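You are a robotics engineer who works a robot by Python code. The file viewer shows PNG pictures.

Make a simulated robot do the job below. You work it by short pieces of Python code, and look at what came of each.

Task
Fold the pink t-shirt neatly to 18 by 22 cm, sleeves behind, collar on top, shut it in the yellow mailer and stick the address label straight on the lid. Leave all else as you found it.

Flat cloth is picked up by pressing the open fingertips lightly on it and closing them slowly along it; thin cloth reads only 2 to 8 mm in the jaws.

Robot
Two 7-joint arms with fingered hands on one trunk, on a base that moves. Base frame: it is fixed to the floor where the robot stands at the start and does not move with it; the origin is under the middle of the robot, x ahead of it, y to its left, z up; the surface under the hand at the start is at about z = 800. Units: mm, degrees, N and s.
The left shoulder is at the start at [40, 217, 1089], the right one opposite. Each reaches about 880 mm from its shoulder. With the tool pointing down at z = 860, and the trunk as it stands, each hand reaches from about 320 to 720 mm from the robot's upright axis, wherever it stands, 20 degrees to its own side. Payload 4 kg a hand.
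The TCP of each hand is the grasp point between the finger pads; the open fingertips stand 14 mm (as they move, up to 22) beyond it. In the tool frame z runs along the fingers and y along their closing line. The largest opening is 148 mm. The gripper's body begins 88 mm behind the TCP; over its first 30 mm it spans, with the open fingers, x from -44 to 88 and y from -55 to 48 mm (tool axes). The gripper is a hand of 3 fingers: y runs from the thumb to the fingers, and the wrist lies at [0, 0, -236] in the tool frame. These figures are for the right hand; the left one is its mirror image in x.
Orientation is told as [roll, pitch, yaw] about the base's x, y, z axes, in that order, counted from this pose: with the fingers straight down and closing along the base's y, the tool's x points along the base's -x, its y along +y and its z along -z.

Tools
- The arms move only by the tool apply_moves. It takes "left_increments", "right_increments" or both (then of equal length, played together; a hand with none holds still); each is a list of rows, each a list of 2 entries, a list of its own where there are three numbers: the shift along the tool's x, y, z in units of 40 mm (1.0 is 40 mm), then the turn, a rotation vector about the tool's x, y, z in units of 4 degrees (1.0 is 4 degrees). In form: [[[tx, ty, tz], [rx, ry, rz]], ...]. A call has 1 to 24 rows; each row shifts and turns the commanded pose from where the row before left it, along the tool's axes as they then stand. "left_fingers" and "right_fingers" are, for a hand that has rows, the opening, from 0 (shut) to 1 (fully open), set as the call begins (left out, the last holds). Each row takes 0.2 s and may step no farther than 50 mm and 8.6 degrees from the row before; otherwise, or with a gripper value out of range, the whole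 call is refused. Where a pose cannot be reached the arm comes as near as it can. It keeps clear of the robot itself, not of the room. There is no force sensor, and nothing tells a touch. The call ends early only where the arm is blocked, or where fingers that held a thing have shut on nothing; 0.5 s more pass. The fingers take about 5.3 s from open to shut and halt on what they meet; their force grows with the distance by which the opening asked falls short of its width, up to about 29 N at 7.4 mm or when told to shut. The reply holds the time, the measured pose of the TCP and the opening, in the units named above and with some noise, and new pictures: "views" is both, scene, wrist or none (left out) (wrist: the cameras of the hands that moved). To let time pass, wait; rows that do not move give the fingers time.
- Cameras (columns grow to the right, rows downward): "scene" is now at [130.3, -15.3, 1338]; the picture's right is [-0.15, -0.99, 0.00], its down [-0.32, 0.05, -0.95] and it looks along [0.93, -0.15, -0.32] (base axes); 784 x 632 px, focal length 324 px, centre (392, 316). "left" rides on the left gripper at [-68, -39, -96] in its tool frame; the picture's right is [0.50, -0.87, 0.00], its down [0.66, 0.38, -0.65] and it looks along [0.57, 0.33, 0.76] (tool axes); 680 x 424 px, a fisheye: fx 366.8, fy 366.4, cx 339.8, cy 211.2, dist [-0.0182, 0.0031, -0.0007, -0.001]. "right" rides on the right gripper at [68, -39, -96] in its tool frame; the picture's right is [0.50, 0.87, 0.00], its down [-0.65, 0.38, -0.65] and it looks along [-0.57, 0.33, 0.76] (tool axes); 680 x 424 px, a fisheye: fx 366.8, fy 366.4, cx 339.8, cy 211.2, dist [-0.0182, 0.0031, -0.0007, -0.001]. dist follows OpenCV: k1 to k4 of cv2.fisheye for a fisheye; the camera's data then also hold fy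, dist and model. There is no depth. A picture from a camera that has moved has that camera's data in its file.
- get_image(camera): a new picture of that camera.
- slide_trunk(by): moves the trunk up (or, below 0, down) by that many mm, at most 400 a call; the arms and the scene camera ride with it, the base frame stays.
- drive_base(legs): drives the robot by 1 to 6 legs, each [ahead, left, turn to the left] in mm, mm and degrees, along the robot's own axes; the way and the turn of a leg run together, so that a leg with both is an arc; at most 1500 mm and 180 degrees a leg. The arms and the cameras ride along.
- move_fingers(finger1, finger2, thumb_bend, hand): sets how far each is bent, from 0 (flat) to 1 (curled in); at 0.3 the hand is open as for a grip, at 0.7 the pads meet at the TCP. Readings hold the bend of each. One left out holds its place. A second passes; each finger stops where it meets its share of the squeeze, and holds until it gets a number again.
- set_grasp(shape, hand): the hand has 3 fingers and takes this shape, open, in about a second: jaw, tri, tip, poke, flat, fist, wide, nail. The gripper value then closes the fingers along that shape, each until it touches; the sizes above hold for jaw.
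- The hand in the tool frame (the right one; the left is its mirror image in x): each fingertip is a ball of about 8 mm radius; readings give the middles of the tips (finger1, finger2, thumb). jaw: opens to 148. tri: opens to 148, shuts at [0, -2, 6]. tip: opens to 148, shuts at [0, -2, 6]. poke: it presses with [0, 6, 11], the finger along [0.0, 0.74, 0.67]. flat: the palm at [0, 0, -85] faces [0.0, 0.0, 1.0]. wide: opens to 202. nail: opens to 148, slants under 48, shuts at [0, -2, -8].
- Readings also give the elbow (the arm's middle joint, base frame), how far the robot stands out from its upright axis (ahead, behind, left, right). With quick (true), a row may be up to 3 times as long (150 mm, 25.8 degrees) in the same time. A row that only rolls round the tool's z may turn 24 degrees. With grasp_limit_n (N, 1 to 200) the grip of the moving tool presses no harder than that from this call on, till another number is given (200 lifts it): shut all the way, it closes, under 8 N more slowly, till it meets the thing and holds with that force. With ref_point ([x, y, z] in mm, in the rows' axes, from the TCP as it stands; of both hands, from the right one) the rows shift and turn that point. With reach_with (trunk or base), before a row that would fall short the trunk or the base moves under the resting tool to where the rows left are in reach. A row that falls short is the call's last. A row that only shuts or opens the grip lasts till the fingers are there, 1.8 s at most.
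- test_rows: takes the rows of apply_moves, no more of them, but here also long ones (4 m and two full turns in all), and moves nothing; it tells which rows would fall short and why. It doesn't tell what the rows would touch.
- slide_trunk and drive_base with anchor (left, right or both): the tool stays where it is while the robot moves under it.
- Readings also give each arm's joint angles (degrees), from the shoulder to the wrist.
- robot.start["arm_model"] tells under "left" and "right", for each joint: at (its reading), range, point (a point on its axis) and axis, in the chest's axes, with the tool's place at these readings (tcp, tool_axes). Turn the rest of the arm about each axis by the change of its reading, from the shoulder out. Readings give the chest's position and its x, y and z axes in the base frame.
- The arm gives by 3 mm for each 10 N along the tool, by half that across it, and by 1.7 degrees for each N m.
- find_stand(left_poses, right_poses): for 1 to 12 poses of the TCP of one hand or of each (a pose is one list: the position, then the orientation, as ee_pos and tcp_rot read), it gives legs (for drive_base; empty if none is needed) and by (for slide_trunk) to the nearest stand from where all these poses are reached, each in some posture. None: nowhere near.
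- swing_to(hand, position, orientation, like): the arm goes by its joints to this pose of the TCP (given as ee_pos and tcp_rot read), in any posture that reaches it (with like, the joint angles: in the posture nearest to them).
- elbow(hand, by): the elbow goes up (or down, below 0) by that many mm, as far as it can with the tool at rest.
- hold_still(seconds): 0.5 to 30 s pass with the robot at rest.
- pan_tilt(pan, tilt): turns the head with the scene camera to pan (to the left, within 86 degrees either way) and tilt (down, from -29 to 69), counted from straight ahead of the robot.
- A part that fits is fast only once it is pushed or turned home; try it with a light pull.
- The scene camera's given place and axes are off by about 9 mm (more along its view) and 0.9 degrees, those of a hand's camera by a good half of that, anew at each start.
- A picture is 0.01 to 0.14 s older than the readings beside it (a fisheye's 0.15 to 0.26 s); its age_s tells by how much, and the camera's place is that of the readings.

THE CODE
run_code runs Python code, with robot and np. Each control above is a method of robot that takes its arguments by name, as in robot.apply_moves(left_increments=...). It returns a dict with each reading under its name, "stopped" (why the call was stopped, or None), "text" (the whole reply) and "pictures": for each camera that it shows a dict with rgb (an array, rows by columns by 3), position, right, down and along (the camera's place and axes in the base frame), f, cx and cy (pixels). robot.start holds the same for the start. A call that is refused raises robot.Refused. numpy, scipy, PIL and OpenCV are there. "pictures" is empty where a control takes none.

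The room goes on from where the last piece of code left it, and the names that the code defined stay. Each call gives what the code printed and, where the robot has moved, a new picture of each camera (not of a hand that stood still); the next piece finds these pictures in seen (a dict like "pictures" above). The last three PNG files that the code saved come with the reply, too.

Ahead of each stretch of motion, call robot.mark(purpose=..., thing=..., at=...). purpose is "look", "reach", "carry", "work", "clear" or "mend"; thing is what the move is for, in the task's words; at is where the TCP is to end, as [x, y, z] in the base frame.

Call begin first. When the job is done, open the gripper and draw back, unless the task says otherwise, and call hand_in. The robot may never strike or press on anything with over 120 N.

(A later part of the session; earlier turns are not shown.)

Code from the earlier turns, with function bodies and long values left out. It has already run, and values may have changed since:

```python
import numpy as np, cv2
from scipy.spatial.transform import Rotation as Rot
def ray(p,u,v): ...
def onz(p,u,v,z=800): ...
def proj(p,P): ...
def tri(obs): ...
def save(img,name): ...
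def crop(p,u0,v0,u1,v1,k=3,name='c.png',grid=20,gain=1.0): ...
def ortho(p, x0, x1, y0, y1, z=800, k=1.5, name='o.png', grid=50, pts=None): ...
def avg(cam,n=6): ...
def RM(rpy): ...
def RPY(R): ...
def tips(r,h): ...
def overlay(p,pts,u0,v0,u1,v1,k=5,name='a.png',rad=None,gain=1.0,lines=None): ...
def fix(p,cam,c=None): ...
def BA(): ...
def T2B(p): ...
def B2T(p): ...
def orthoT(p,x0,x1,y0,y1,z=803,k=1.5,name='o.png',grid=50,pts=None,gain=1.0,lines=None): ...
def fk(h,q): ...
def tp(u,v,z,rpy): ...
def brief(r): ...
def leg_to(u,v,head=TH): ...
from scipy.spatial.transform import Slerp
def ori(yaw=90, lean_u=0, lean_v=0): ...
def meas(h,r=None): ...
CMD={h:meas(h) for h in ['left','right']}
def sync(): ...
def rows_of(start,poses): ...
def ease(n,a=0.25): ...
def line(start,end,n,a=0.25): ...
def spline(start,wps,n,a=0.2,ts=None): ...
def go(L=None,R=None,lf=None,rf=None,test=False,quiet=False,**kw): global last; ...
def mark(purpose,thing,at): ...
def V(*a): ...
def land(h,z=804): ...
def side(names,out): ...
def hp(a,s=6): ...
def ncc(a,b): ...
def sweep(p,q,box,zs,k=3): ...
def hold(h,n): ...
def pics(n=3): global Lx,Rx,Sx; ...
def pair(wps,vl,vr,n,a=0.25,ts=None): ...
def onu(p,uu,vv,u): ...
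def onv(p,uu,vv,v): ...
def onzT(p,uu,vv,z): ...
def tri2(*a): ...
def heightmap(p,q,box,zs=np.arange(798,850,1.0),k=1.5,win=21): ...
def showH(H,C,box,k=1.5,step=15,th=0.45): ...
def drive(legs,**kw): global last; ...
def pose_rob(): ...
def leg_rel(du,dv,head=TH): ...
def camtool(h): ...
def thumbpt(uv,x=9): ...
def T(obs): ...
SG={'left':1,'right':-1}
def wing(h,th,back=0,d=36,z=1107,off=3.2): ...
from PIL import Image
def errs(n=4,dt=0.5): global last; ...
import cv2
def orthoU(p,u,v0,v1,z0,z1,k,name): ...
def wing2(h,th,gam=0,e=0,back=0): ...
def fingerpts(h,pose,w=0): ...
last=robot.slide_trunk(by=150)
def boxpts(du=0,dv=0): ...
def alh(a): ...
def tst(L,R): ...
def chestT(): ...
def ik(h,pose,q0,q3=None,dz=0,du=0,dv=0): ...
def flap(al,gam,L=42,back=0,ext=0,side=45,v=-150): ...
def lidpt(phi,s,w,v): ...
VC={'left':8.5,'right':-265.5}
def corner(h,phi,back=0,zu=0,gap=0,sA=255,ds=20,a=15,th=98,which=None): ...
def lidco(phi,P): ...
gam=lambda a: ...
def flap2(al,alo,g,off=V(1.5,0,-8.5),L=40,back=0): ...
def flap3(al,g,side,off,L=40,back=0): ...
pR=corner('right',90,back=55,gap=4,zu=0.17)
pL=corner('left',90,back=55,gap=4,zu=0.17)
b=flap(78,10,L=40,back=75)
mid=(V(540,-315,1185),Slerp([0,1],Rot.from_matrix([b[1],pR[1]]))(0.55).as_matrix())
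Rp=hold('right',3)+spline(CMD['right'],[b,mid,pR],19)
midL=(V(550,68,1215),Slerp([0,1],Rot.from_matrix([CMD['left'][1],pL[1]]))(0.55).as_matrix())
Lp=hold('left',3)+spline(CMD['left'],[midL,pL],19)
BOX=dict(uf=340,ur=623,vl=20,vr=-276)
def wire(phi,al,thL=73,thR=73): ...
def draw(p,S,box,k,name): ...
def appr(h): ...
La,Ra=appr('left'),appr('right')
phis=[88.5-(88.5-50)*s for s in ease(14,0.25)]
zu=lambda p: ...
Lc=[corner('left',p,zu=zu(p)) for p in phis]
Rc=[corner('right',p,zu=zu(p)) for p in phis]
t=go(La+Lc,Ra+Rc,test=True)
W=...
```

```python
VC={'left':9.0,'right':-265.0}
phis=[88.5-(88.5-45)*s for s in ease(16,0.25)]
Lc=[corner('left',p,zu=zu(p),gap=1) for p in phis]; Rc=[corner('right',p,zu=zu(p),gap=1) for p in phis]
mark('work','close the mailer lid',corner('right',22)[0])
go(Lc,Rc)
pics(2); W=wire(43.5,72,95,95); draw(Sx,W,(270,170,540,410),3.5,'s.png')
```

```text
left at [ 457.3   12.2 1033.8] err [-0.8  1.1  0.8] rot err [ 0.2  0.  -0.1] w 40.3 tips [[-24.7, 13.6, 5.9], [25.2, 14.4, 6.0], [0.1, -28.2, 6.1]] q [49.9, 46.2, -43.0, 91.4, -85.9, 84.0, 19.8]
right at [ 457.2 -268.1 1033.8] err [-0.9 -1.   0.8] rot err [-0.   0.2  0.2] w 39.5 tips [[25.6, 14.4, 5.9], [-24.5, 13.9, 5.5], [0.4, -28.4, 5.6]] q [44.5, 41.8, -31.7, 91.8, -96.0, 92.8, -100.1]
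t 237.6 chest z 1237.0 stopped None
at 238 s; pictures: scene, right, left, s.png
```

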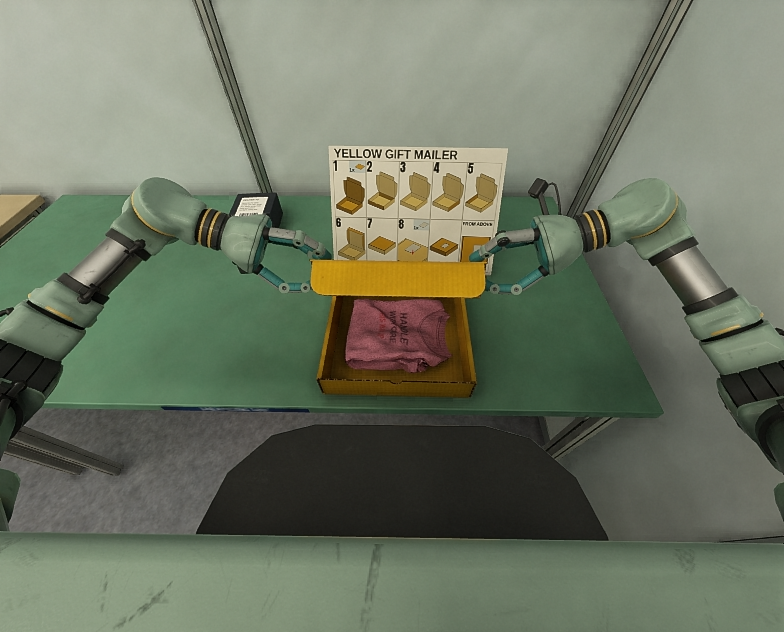

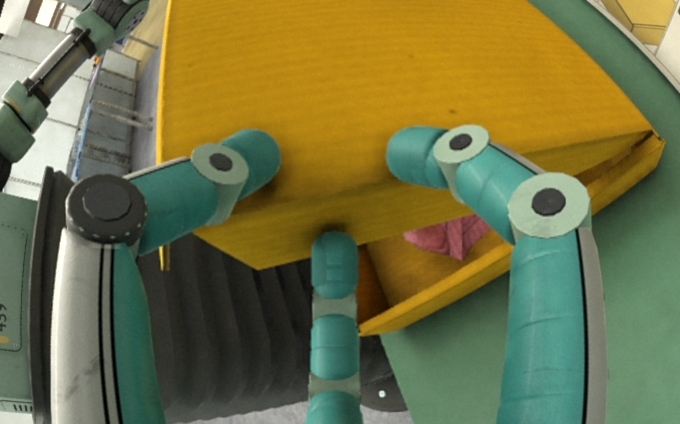

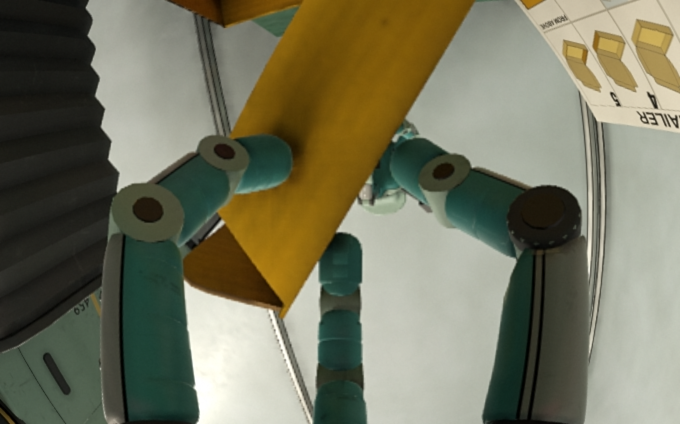

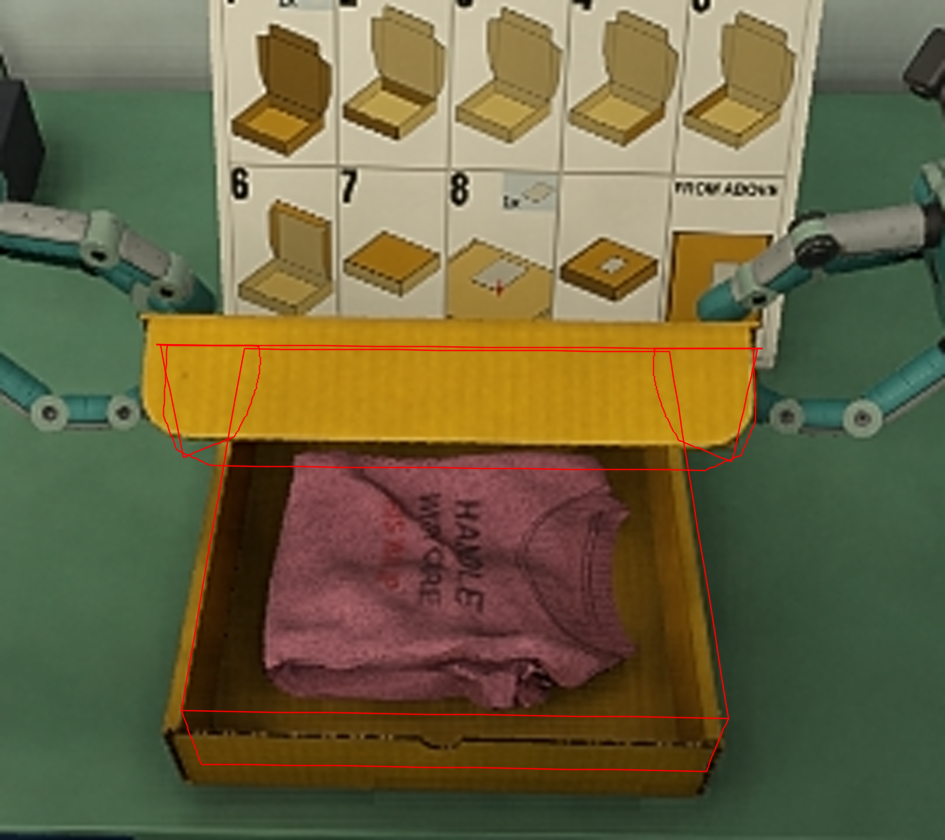

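```python
pics(4)
crop(Rx,480,80,680,300,5,'r.png',1.6); crop(Sx,300,240,500,410,5,'s.png',1.8)
print('rear R top',onzT(Rx,652,131,866),'rear R bottom',onzT(Rx,665,141,801),'front R top',T([(Sx,476,383),(Rx,361,331)]))
print('front bottom',onzT(Sx,324,393.5,801),onzT(Sx,470.5,396.5,801),'front top',onzT(Sx,317,379,866),onzT(Sx,476,383,866))
print('lid TL',T([(Sx,310.5,260),(Lx,285,316)]))
```

```text
Traceback (most recent call last):
  File "code104", line 2, in <module>
    crop(Rx,480,80,680,300,5,'r.png',1.6); crop(Sx,300,240,500,410,5,'s.png',1.8)
    ~~~~^^^^^^^^^^^^^^^^^^^^^^^^^^^^^^^^^
  File "code2", line 41, in crop
    for u in range((u0//grid+1)*grid,u1,grid):
             ~~~~~^^^^^^^^^^^^^^^^^^^^^^^^^^^
TypeError: 'float' object cannot be interpreted as an integer
at 238 s; pictures: none, as the robot has not moved
```

```python
crop(Rx,480,80,680,300,5,'r.png',gain=1.6); crop(Sx,300,240,500,410,5,'s.png',gain=1.8)
print('rear R top',onzT(Rx,652,131,866),'rear R bottom',onzT(Rx,665,141,801),'front R top',T([(Sx,476,383),(Rx,361,331)]))
print('front bottom',onzT(Sx,324,393.5,801),onzT(Sx,470.5,396.5,801),'front top',onzT(Sx,317,379,866),onzT(Sx,476,383,866))
print('lid TL',T([(Sx,310.5,260),(Lx,285,316)]))
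```

```text
rear R top [ 600.5 -265.7  866. ] rear R bottom [ 628.1 -263.9  801. ] front R top (array([ 322.8, -271.1,  865.2]), [0.1, 0.0])
front bottom [327.   24.1 801. ] [ 325.1 -272.8  801. ] front top [326.2  25.7 866. ] [ 322.4 -270.9  866. ]
lid TL (array([ 424.3,   11.8, 1075. ]), [0.7, 0.7])
at 238 s; pictures: r.png, s.png
```

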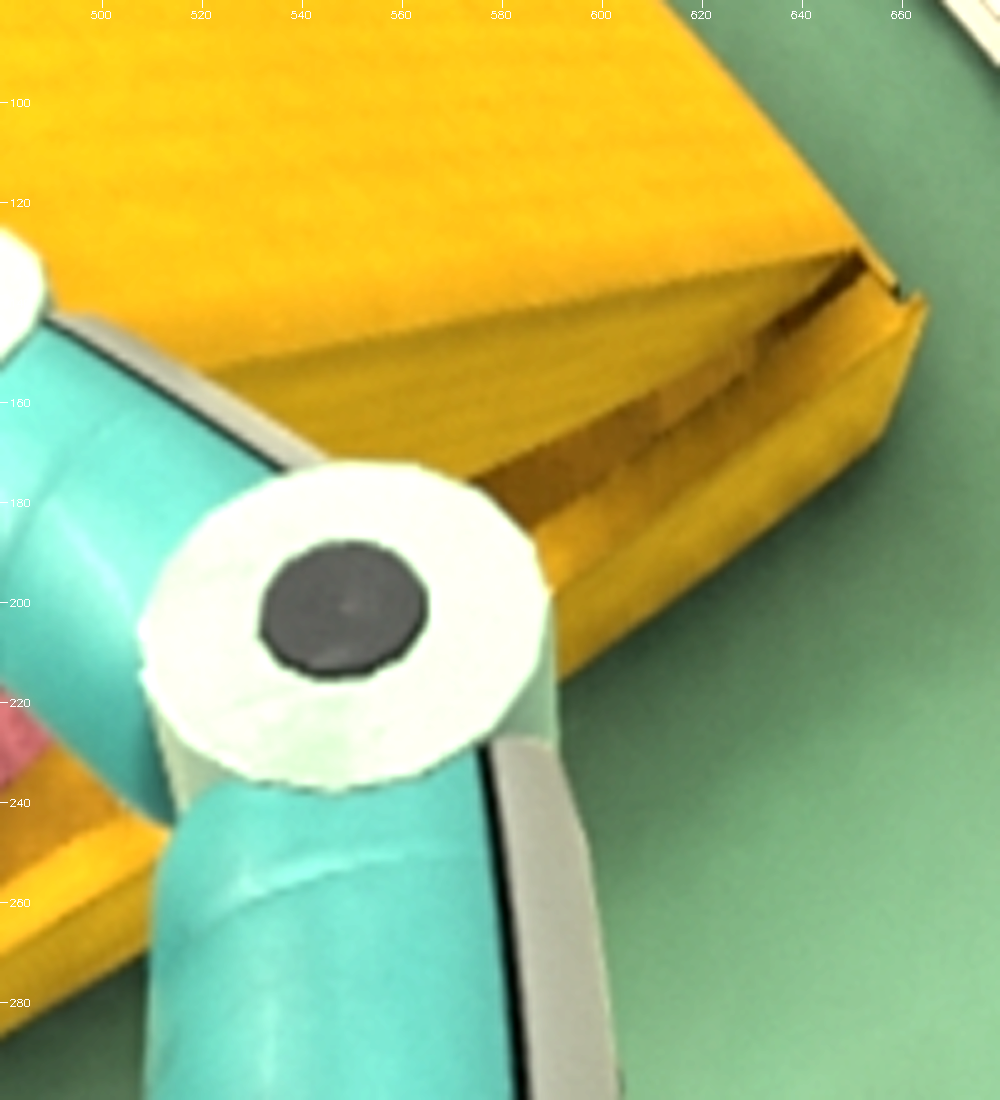

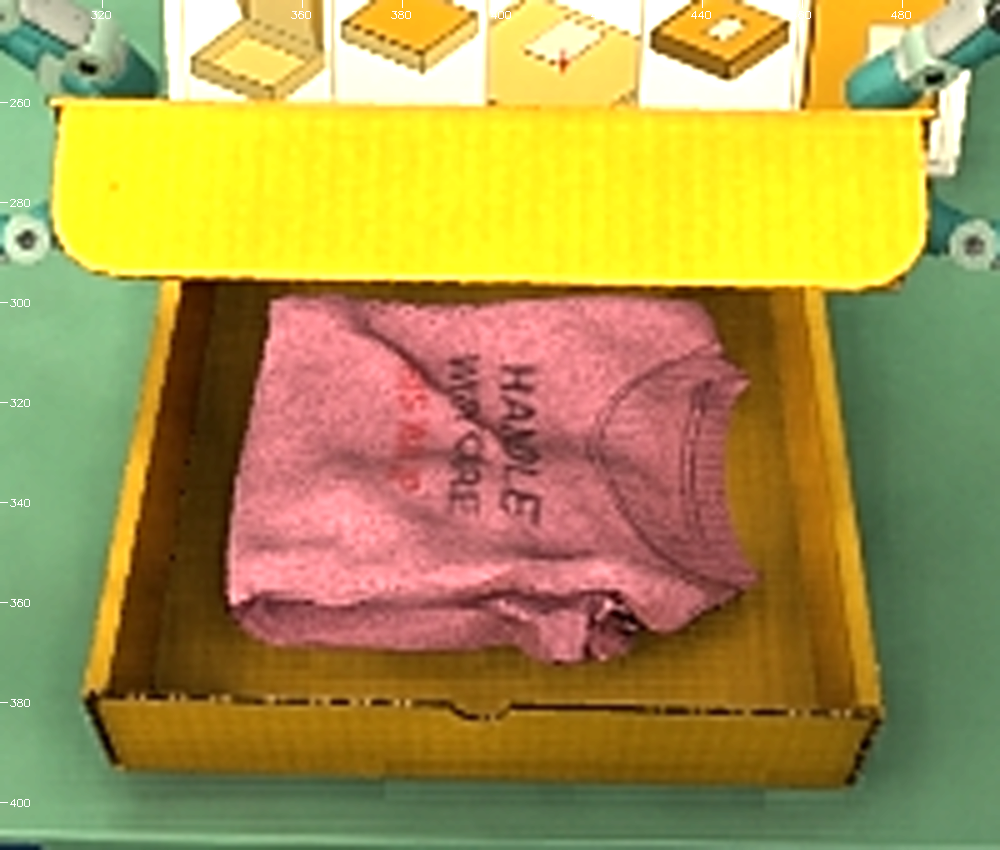

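```python
HG=V(606.5,0,866); BOX=dict(uf=324,ur=607,vl=25,vr=-271); VC={'left':13.0,'right':-261.0}
def about(pose,ang,c=None):
    c=HG if c is None else c
    Q=Rot.from_euler('y',-ang,degrees=True).as_matrix()      # positive ang closes the lid
    return c+Q@(pose[0]-c),Q@pose[1]
def tipsT(h): return np.array([B2T(np.array(x)) for x in tips(last,h)])
for h in ('left','right'): print(h,[lidco(48.9,x).tolist() for x in tipsT(h)])
def corner2(h,phi,dv):
    # keep the present contact points of the hand in the lid's frame, turn the hand only as far as needed
    s=SG[h]; p0,R0_=CMD[h]
    iA,iB=((1,0) if h=='left' else (2,1))
    tl=np.array(last[h+'_fingertips']); A=p0+R0_@tl[iA]; B=p0+R0_@tl[iB]
    Q=Rot.from_euler('y',-(48.9-phi),degrees=True).as_matrix()
    A2=HG+Q@(A-HG); B2=HG+Q@(B-HG)
    e=(A-B)/np.linalg.norm(A-B); e2=(A2-B2)/np.linalg.norm(A2-B2)
    R=Q@R0_
    # spin about AB so that the tool axis keeps a small u-component
    from scipy.optimize import brentq
    zu_=lambda a:(Rot.from_rotvec(e2*a).as_matrix()@R)[0,2]-0.12*(48.9-phi)/32
    a=brentq(zu_,-0.7,0.7); R=Rot.from_rotvec(e2*a).as_matrix()@R
    return (A2+B2)/2-R@((tl[iA]+tl[iB])/2)+V(0,dv,0),R
phis=[48.9-(48.9-17)*s for s in ease(12,0.25)]
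Lc=[corner2('left',p,3*(48.9-p)/32) for p in phis]; Rc=[corner2('right',p,1.5*(48.9-p)/32) for p in phis]
for h,P in (('left',Lc[-1]),('right',Rc[-1])):
    print(h,np.round(P[0]),np.round(P[1][:,2],2),[lidco(17,P[0]+P[1]@np.array(x)).tolist() for x in last[h+'_fingertips']])
    cam=P[0]+P[1]@V(-SG[h]*91,-52,-116); print('cam',np.round(cam))
t=go(Lc,Rc,test=True)
W=wire(48.9,72,95,95); draw(Sx,W,(270,170,540,410),3.5,'s.png')
```

```text
left [[222.3, 32.6, 15.6], [246.1, -5.8, -5.5], [199.3, -9.9, 10.1]]
right [[198.6, -10.6, -266.2], [223.3, 32.7, -271.6], [245.7, -5.9, -251.0]]
left [393.  13. 929.] [ 0.1 -0.9 -0.4] [[221.2, 32.5, 17.4], [245.0, -6.0, -3.6], [196.9, -8.4, 7.6]]
cam [449. 157. 908.]
right [ 393. -264.  929.] [ 0.1  0.9 -0.4] [[196.1, -9.3, -259.3], [222.1, 32.5, -269.0], [244.5, -6.1, -248.5]]
cam [ 411. -333. 1068.]
left_increments max step 12.56178405310129 3.010771887261232
right_increments max step 12.568800547577265 3.014635704139021
every row is in reach
left fingertips at the last pose, as now bent (base frame): [[377.0, -82.0, 901.0], [361.0, -100.0, 945.0], [409.0, -101.0, 934.0]]
right fingertips at the last pose, as now bent (base frame): [[340.0, -360.0, 935.0], [302.0, -360.0, 902.0], [297.0, -338.0, 945.0]]
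at 238 s; pictures: scene, s.png
```

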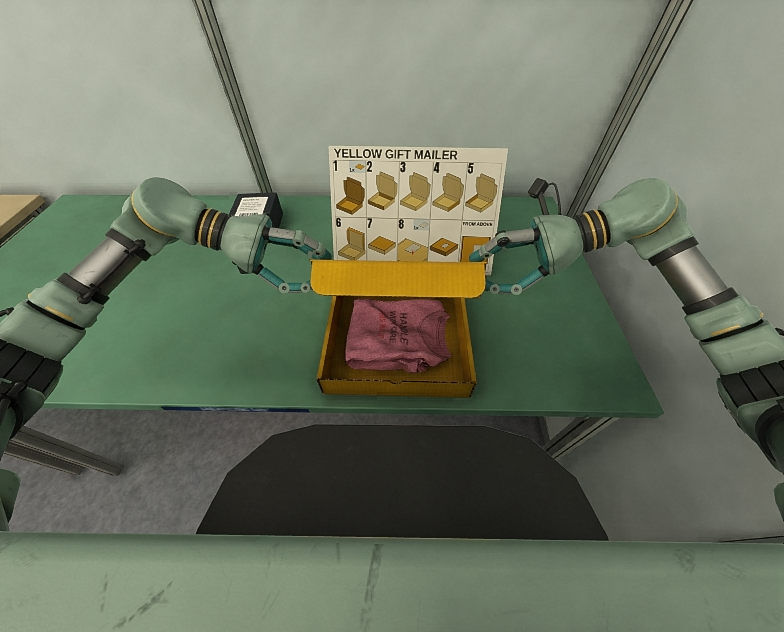

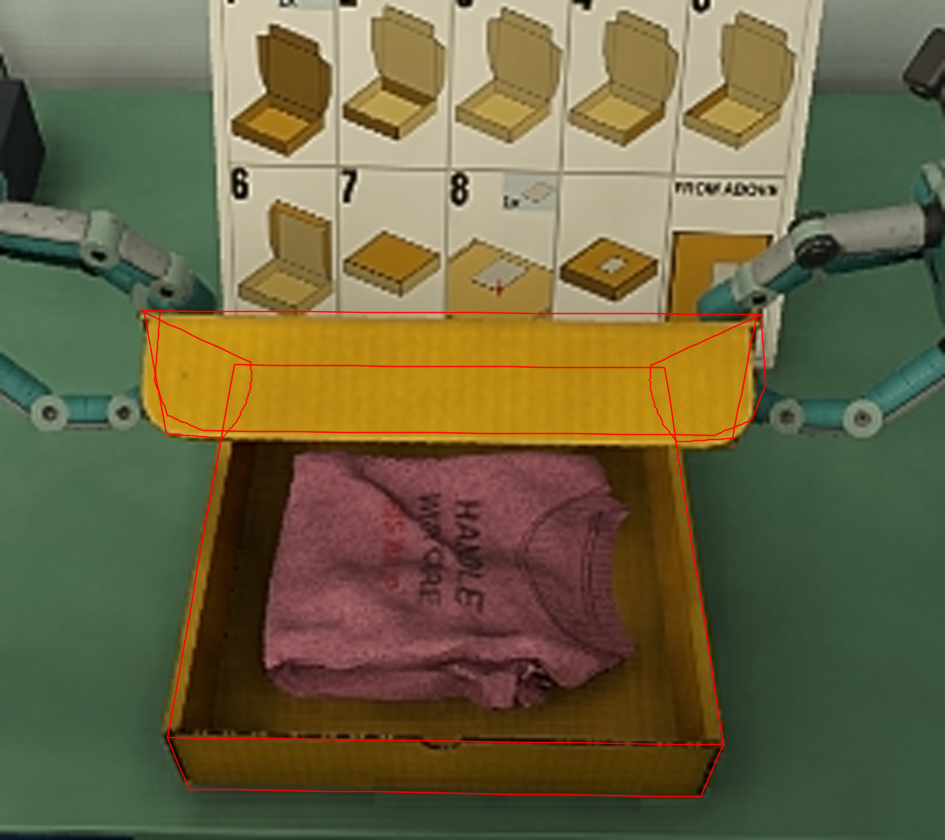

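```python
Lc=[corner2('left',p,2*(48.9-p)/32) for p in phis]; Rc=[corner2('right',p,1.0*(48.9-p)/32) for p in phis]
go(Lc,Rc)
pics(3); W=wire(16.2,72,92,92); draw(Sx,W,(270,220,540,420),3.8,'s.png')
```

```text
left at [392.7  12.6 929.3] err [-0.5  0.9  0.3] rot err [-0.   0.1 -0. ] w 39.5 tips [[-23.5, 14.0, 6.2], [23.0, 13.9, 6.2], [0.1, -28.2, 6.1]] q [26.0, 50.5, -37.2, 103.0, -84.8, 64.7, -10.5]
right at [ 391.9 -265.4  929.9] err [-1.2 -0.7  0.9] rot err [-0.2  0.1 -0.1] w 39.9 tips [[25.6, 14.4, 5.9], [-23.9, 14.4, 5.9], [0.4, -28.4, 5.6]] q [19.8, 44.3, -25.0, 104.1, -95.9, 74.4, -129.2]
t 240.7 chest z 1236.6 stopped None
at 241 s; pictures: scene, right, left, s.png
```

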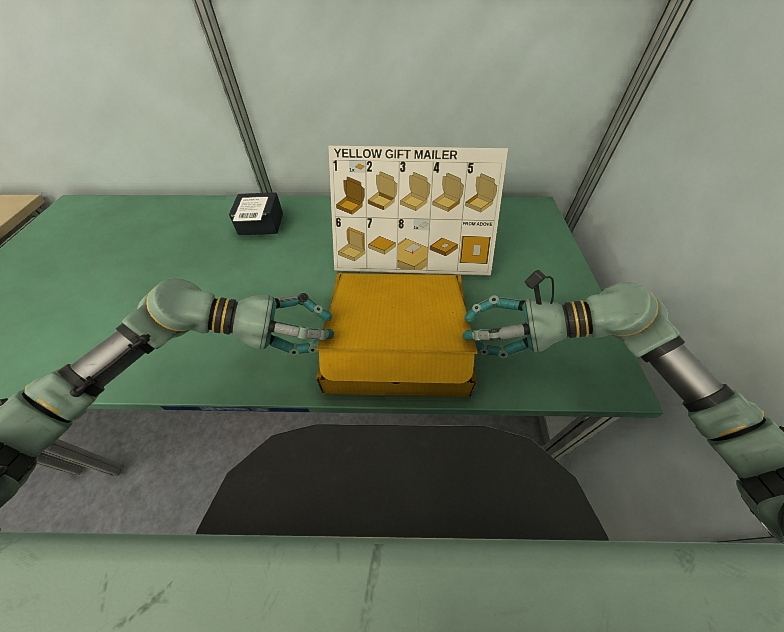

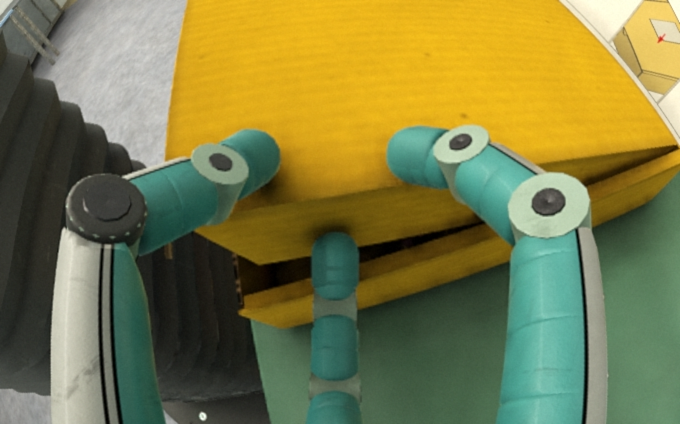

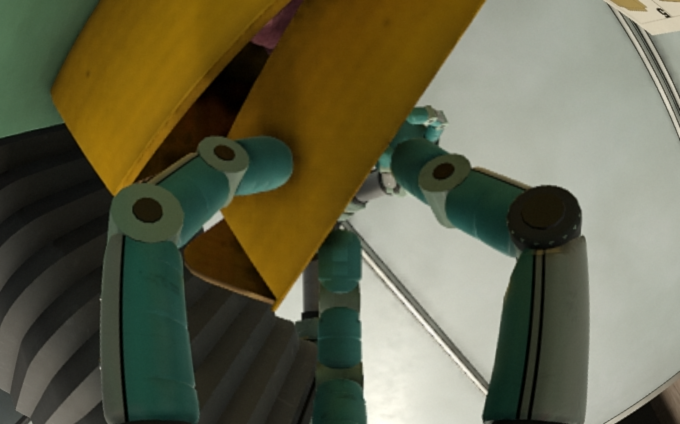

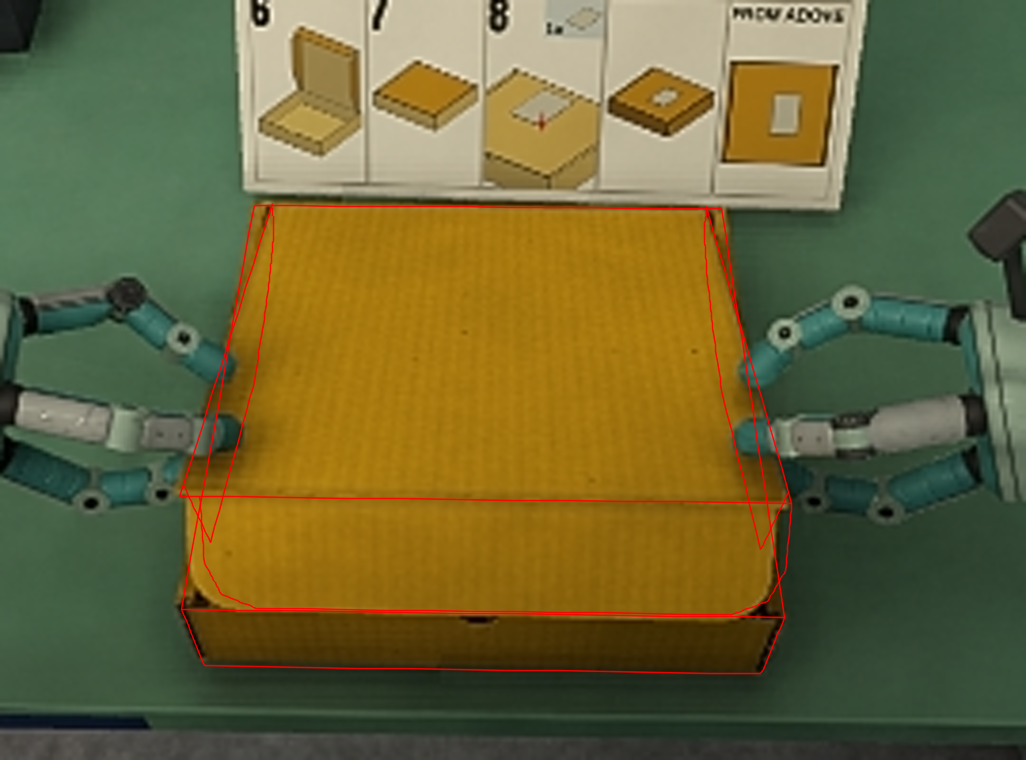

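```python
# finger joint places in the tool frame (closed hand), from the right camera's picture
cR=np.array([68,-39,-96.]); Rr=np.array([[0.50,0.87,0],[-0.65,0.38,-0.65],[-0.57,0.33,0.76]])
def toolray(px,py):
    x=(px-339.8)/366.8; y=(py-211.2)/366.4; t=np.hypot(x,y); d=np.array([np.sin(t)*x/t,np.sin(t)*y/t,np.cos(t)]); return d@Rr
for nm,px,py in (('small',284,188),('knuckle',172,222),('small .27',221,161),('knuckle .27',107,207)):
    d=toolray(px,py); print(nm,np.round(cR+d*(9-cR[0])/d[0],1))
print('card bottom',onzT(Sx,334.5,270.5,801),onzT(Sx,491,275,801))
def front(phi,al,L=32,st=222,v=-105,r=None,up=0,du=0):
    a=np.radians(al); F=lidpt(phi,278.5+L*np.cos(a)+9.5*np.sin(a),L*np.sin(a)-9.5*np.cos(a),v)
    r=r or 48.; Hh=1.5*r
    wF=L*np.sin(a)-9.5*np.cos(a); sF=278.5+L*np.cos(a)+9.5*np.sin(a)
    M=lidpt(phi,sF-np.sqrt(Hh**2-(wF+9.5)**2),-9.5,v)
    f2=(F-M)/Hh; z=np.cross(f2,V(0,1,0)); z*=-np.sign(z[2])
    ft=V(-0.866,0.5,0); Mt=np.array([ft,np.cross(V(0,0,1),ft),V(0,0,1)]).T; Mw=np.array([f2,np.cross(z,f2),z]).T
    R=Rot.from_matrix(Mw@Mt.T).as_matrix()
    return F-f2*r-z*6+V(du,0,up),R
for phi,al in ((16.2,66),(15,103),(8.5,103)):
    P=front(phi,al); print(phi,al,np.round(P[0]),np.round(P[1][:,2],2),'wrist',np.round(P[0]-236*P[1][:,2]))
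o48=(48-8)/74; print(o48)
tgt=front(16.2,64); b=(CMD['right'][0]+V(-5,-22,28),CMD['right'][1])
midR=Slerp([0,1],Rot.from_matrix([b[1],tgt[1]]))
Rp=spline(CMD['right'],[b,(V(370,-215,1005),midR(0.55).as_matrix()),(tgt[0]+V(-8,-10,40),midR(0.95).as_matrix()),tgt],20)
print(tst(None,Rp+[front(15,85),front(15,103),front(8.5,103),front(0,75)]))
go(None,Rp,test=True);
```

```text
small [  9.  -22.2 -17.9]
knuckle [  9.  -45.1 -43.9]
small .27 [  9.  -40.7 -18.1]
knuckle .27 [  9.  -59.  -47.2]
card bottom [685.   49.2 801. ] [ 671.7 -372.3  801. ]
16.2 66 [ 357. -105.  944.] [ 0.2  0.  -1. ] wrist [ 305. -105. 1174.]
15 103 [ 370. -105.  932.] [ 0.4  0.  -0.9] wrist [ 283. -105. 1151.]
8.5 103 [ 364. -105.  904.] [ 0.5  0.  -0.9] wrist [ 253. -105. 1113.]
0.5405405405405406
every row is in reach
right_increments max step 18.50261371359923 6.378078298716088
every row is in reach
right fingertips at the last pose, as now bent (base frame): [[325.0, -222.0, 942.0], [292.0, -188.0, 933.0], [337.0, -175.0, 942.0]]
at 241 s; pictures: scene
```

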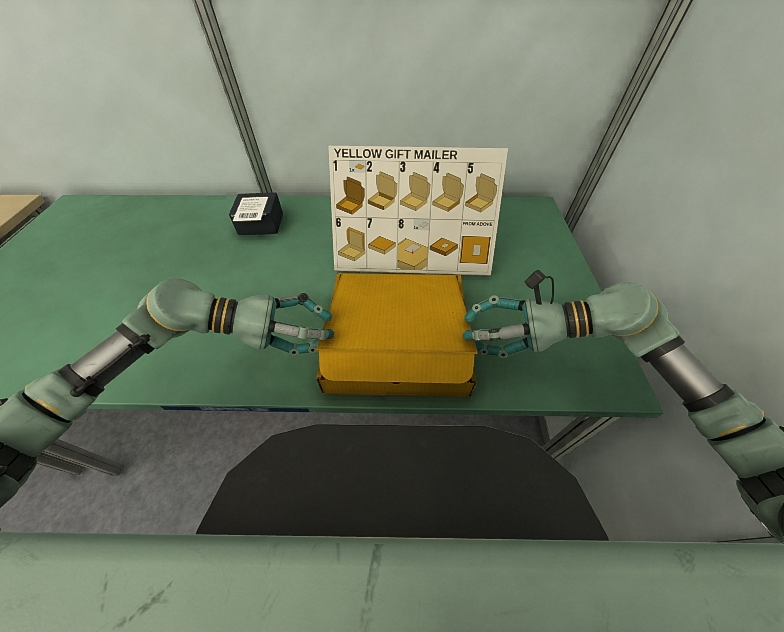

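```python
Rp=spline(CMD['right'],[b,(V(372,-255,1000),midR(0.42).as_matrix()),(tgt[0]+V(-6,-22,48),midR(0.92).as_matrix()),tgt],21)
def clear_lid(P,phi):
    s,w,v=lidco(phi,P); dv=max(0,v-14.5,-262.5-v); dw=max(0,-1.5-w,w-56); ds=max(0,s-(280+max(0,w)*0.33))
    return np.sqrt(dv*dv+dw*dw+ds*ds)-8
print([round(min(clear_lid(p+R@V(*d)*min(48,28+3*i)+R[:,2]*6,16.2) for d in ((0.866,0.5,0),(-0.866,0.5,0),(0,-1,0)))) for i,(p,R) in enumerate(Rp)])
Lp=line(CMD['left'],(CMD['left'][0]+V(0,2.5,0),CMD['left'][1]),4); Lp=Lp+[Lp[-1]]*17
r=tst(Lp,Rp); print(r)
if 'every' in r:
    mark('reach','front flap of the mailer lid',tgt[0])
    go(Lp,Rp,rf=o48)
    pics(3); W=wire(16.2,72,90,90); draw(Sx,W,(270,220,540,420),3.8,'s.png')
    print([lidco(16.2,x).tolist() for x in tipsT('right')])
```

```text
[5, 17, 23, 23, 21, 18, 15, 12, 11, 14, 17, 21, 24, 28, 31, 33, 34, 27, 18, 6, 0]
every row is in reach
left at [392.8  15.6 928.7] err [-0.3  1.4 -0.3] rot err [-0.1  0.1 -0. ] w 40.1 tips [[-23.5, 14.0, 6.2], [24.8, 13.9, 5.9], [0.1, -28.2, 6.1]] q [25.8, 50.6, -37.1, 102.9, -84.5, 64.8, -11.1]
right at [ 356.9 -105.8  944.3] err [ 0.1 -0.8  0.1] rot err [-0.1 -0.1  0.2] w 80.2 tips [[41.0, 24.4, 5.2], [-42.3, 24.1, 6.7], [0.4, -48.1, 6.5]] q [80.0, 10.8, -91.0, 115.8, -151.1, 116.5, 5.4]
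t 246.6 chest z 1237.5 stopped None
[[238.5, -10.2, -147.4], [301.2, 25.5, -105.7], [237.1, -9.3, -64.3]]
at 247 s; pictures: scene, right, s.png
```

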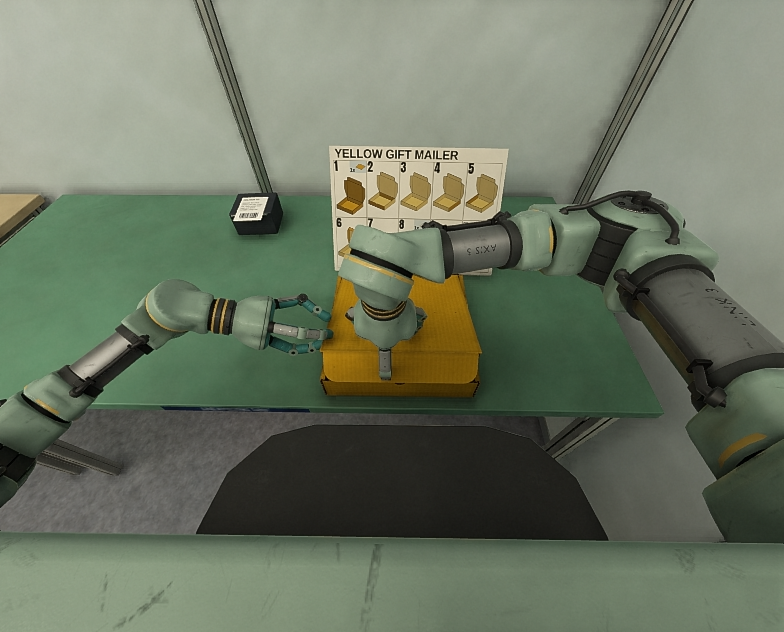

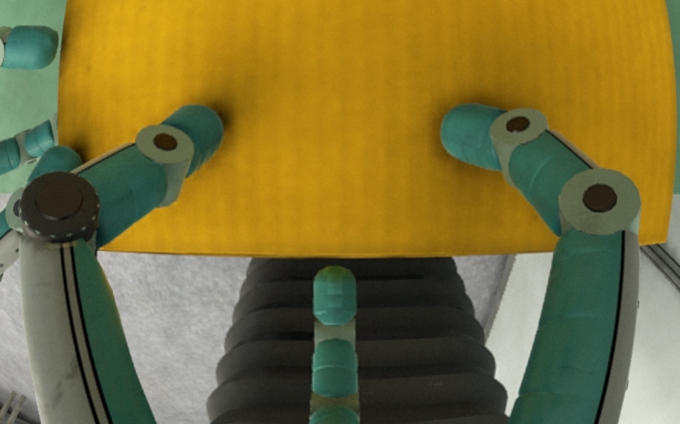

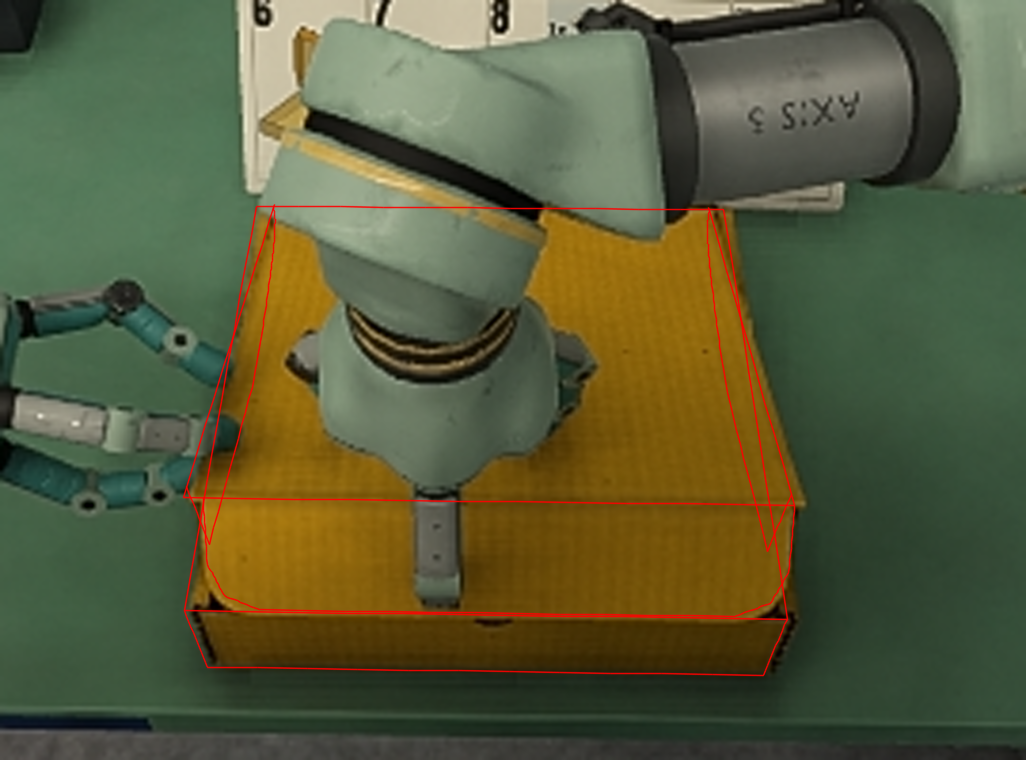

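```python
Rb=ori(90,25,0); sl=Slerp([0,1],Rot.from_matrix([CMD['left'][1],Rb]))
wps=[(CMD['left'][0]+V(4,22,22),CMD['left'][1]),(V(500,35,975),sl(0.45).as_matrix()),(V(650,-60,945),sl(0.95).as_matrix()),(V(668,-88,875),Rb),(V(665,-90,822),Rb)]
Lp=spline(CMD['left'],wps,24,0.12)
t=go(Lp,None,test=True)
def pts_closed(P,w=0):
    p,R=P; return [(p+R@(V(*d)*(r+w)+V(0,0,z)),rad) for d in ((0.866,0.5,0),(-0.866,0.5,0),(0,-1,0)) for r,z,rad in ((8,6,8),(22.2,-18,8),(45,-44,11),(40,-66,10))]
def clr(P,rad):
    s,w,v=lidco(16.2,P); dv=max(0,v-20,-276-v); dw=max(0,-1.5-w); ds=max(0,-s-1 if P[2]>866 else P[0]-607)
    return np.sqrt(dv*dv+dw*dw+ds*ds)-rad
def card(P,rad): return (P[0]*-1+680+(P[2]-801)*0.58)*0.865-rad
print([round(min(clr(*x) for x in pts_closed(P,max(0,20-3*i)))) for i,P in enumerate(Lp)])
print([round(min(card(*x) for x in pts_closed(P))) for P in Lp[-8:]])
```

```text
left_increments max step 30.093025666096164 4.477546309843188
every row is in reach
left fingertips at the last pose, as now bent (base frame): [[616.0, -233.0, 812.0], [603.0, -280.0, 812.0], [646.0, -266.0, 830.0]]
[-1, 11, 13, 18, 27, 36, 45, 53, 57, 61, 64, 67, 70, 72, 73, 73, 72, 72, 66, 56, 35, 13, 9, 1]
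[95, 83, 70, 50, 33, 19, 10, 6]
at 247 s; pictures: scene
```

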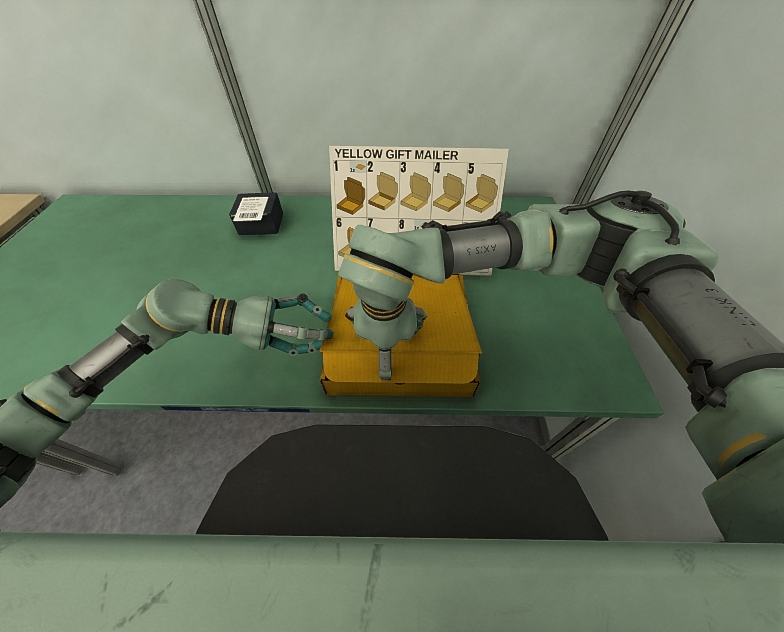

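```python
Lp=spline(CMD['left'],wps[:3]+[(V(666,-90,872),Rb)],22,0.14)
mark('reach','back of the yellow mailer',V(663,-90,826))
go(Lp,None,lf=0)
pics(3)
print('card',[np.round(onzT(Lx,x,y,801)) for x,y in ((300,100),)])
W=wire(16.2,72,90,90)+[[V(685,49,801),V(671.7,-372,801)]]
draw(Lx,W,(0,0,680,424),1.7,'l.png')
```

```text
left at [665.4 -90.  873. ] err [-0.6  0.   1. ] rot err [-0.2  0.  -0.2] w 0.0 tips [[-6.2, 2.6, 6.6], [6.2, 3.5, 7.3], [0.0, -8.6, 5.8]] q [73.6, 2.4, -84.2, 44.8, -144.8, 75.2, 26.7]
t 252.5 chest z 1236.4 stopped None
card [array([683., -73., 801.])]
at 253 s; pictures: scene, left, l.png
```

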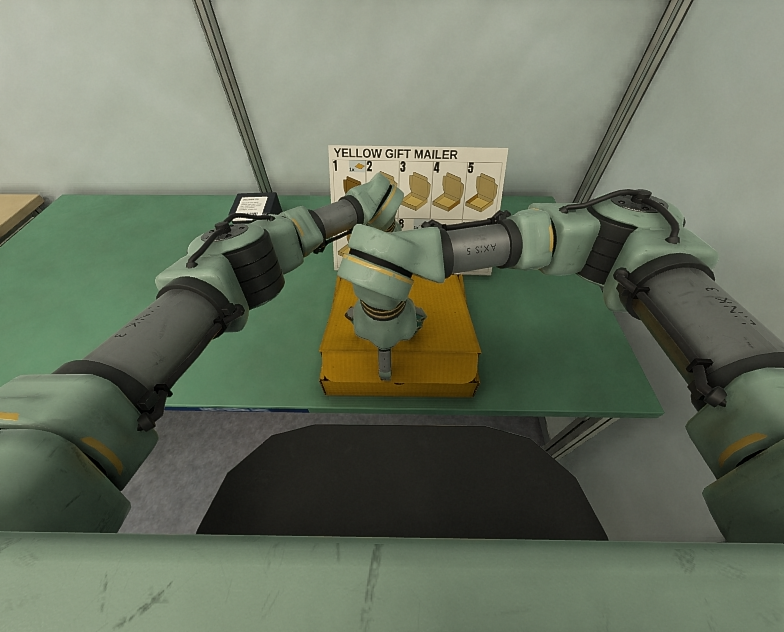

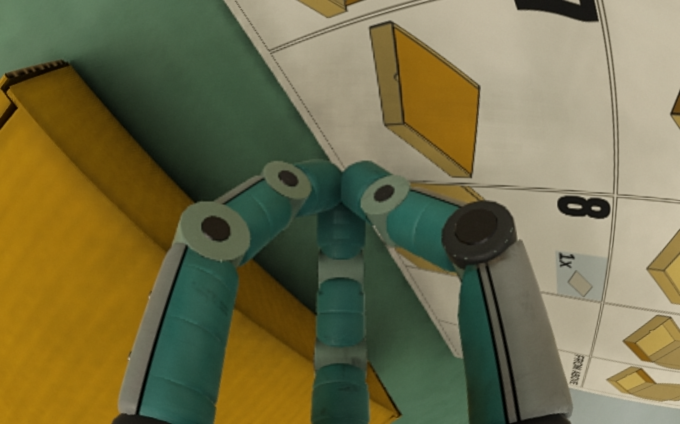

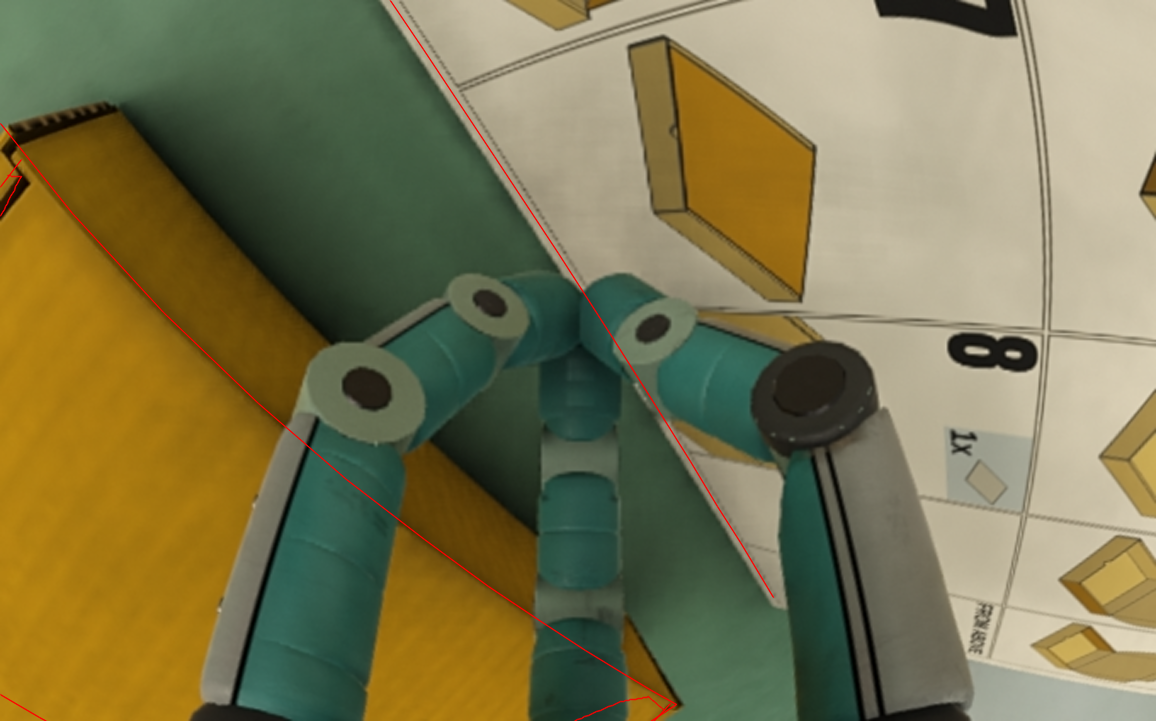

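```python
go(line(CMD['left'],(V(662,-90,828),Rb),5,0.35),None)
Rp=[front(16.2-1.7*s,64+(106-64)*s) for s in ease(9,0.3)]
mark('work','tuck the front flap of the mailer lid',front(8,104)[0])
go(None,Rp)
errs(1)
pics(3); BOX.update(vl=19.5,vr=-276.5); VC={'left':8.5,'right':-265.5}
W=wire(14.5,103,90,90); draw(Sx,W,(290,300,510,420),4.5,'s.png'); crop(Sx,290,300,510,420,4.5,'o.png',gain=1.6) if False else None
im=np.clip(Sx['rgb'][300:420,290:510].astype(float)*1.7,0,255).astype(np.uint8); Image.fromarray(cv2.resize(im,None,fx=4.5,fy=4.5,interpolation=cv2.INTER_CUBIC)).save('o.png')
print([lidco(14.5,x).tolist() for x in tipsT('right')])
```

```text
left at [662.5 -89.8 829. ] err [0.5 0.2 1. ] rot err [-0.2  0.  -0.2] w 0.0 tips [[-6.2, 2.6, 6.6], [6.2, 3.5, 7.3], [0.0, -8.6, 5.8]] q [69.7, 0.0, -83.7, 38.5, -144.8, 69.3, 26.6]
t 254.1 chest z 1236.4 stopped None
right at [ 370.2 -106.9  929.7] err [-0.8 -1.9  0.7] rot err [-0.3  0.4  0.1] w 80.8 tips [[41.6, 25.1, 5.9], [-43.5, 24.7, 5.9], [0.4, -48.1, 6.5]] q [88.1, 8.0, -105.8, 118.9, -152.4, 104.1, 22.7]
t 256.3 chest z 1238.0 stopped None
t 256.9 {'left': [0.42, 0.19, 1.5], 'right': [-0.64, -2.0, 0.39]} {'left': [0.0, 0.0, 0.0], 'right': [0.0, 0.0, 0.0]}
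[[222.1, -9.5, -149.5], [279.4, 33.4, -108.2], [221.0, -9.2, -65.5]]
at 257 s; pictures: scene, right, left, s.png, o.png
```

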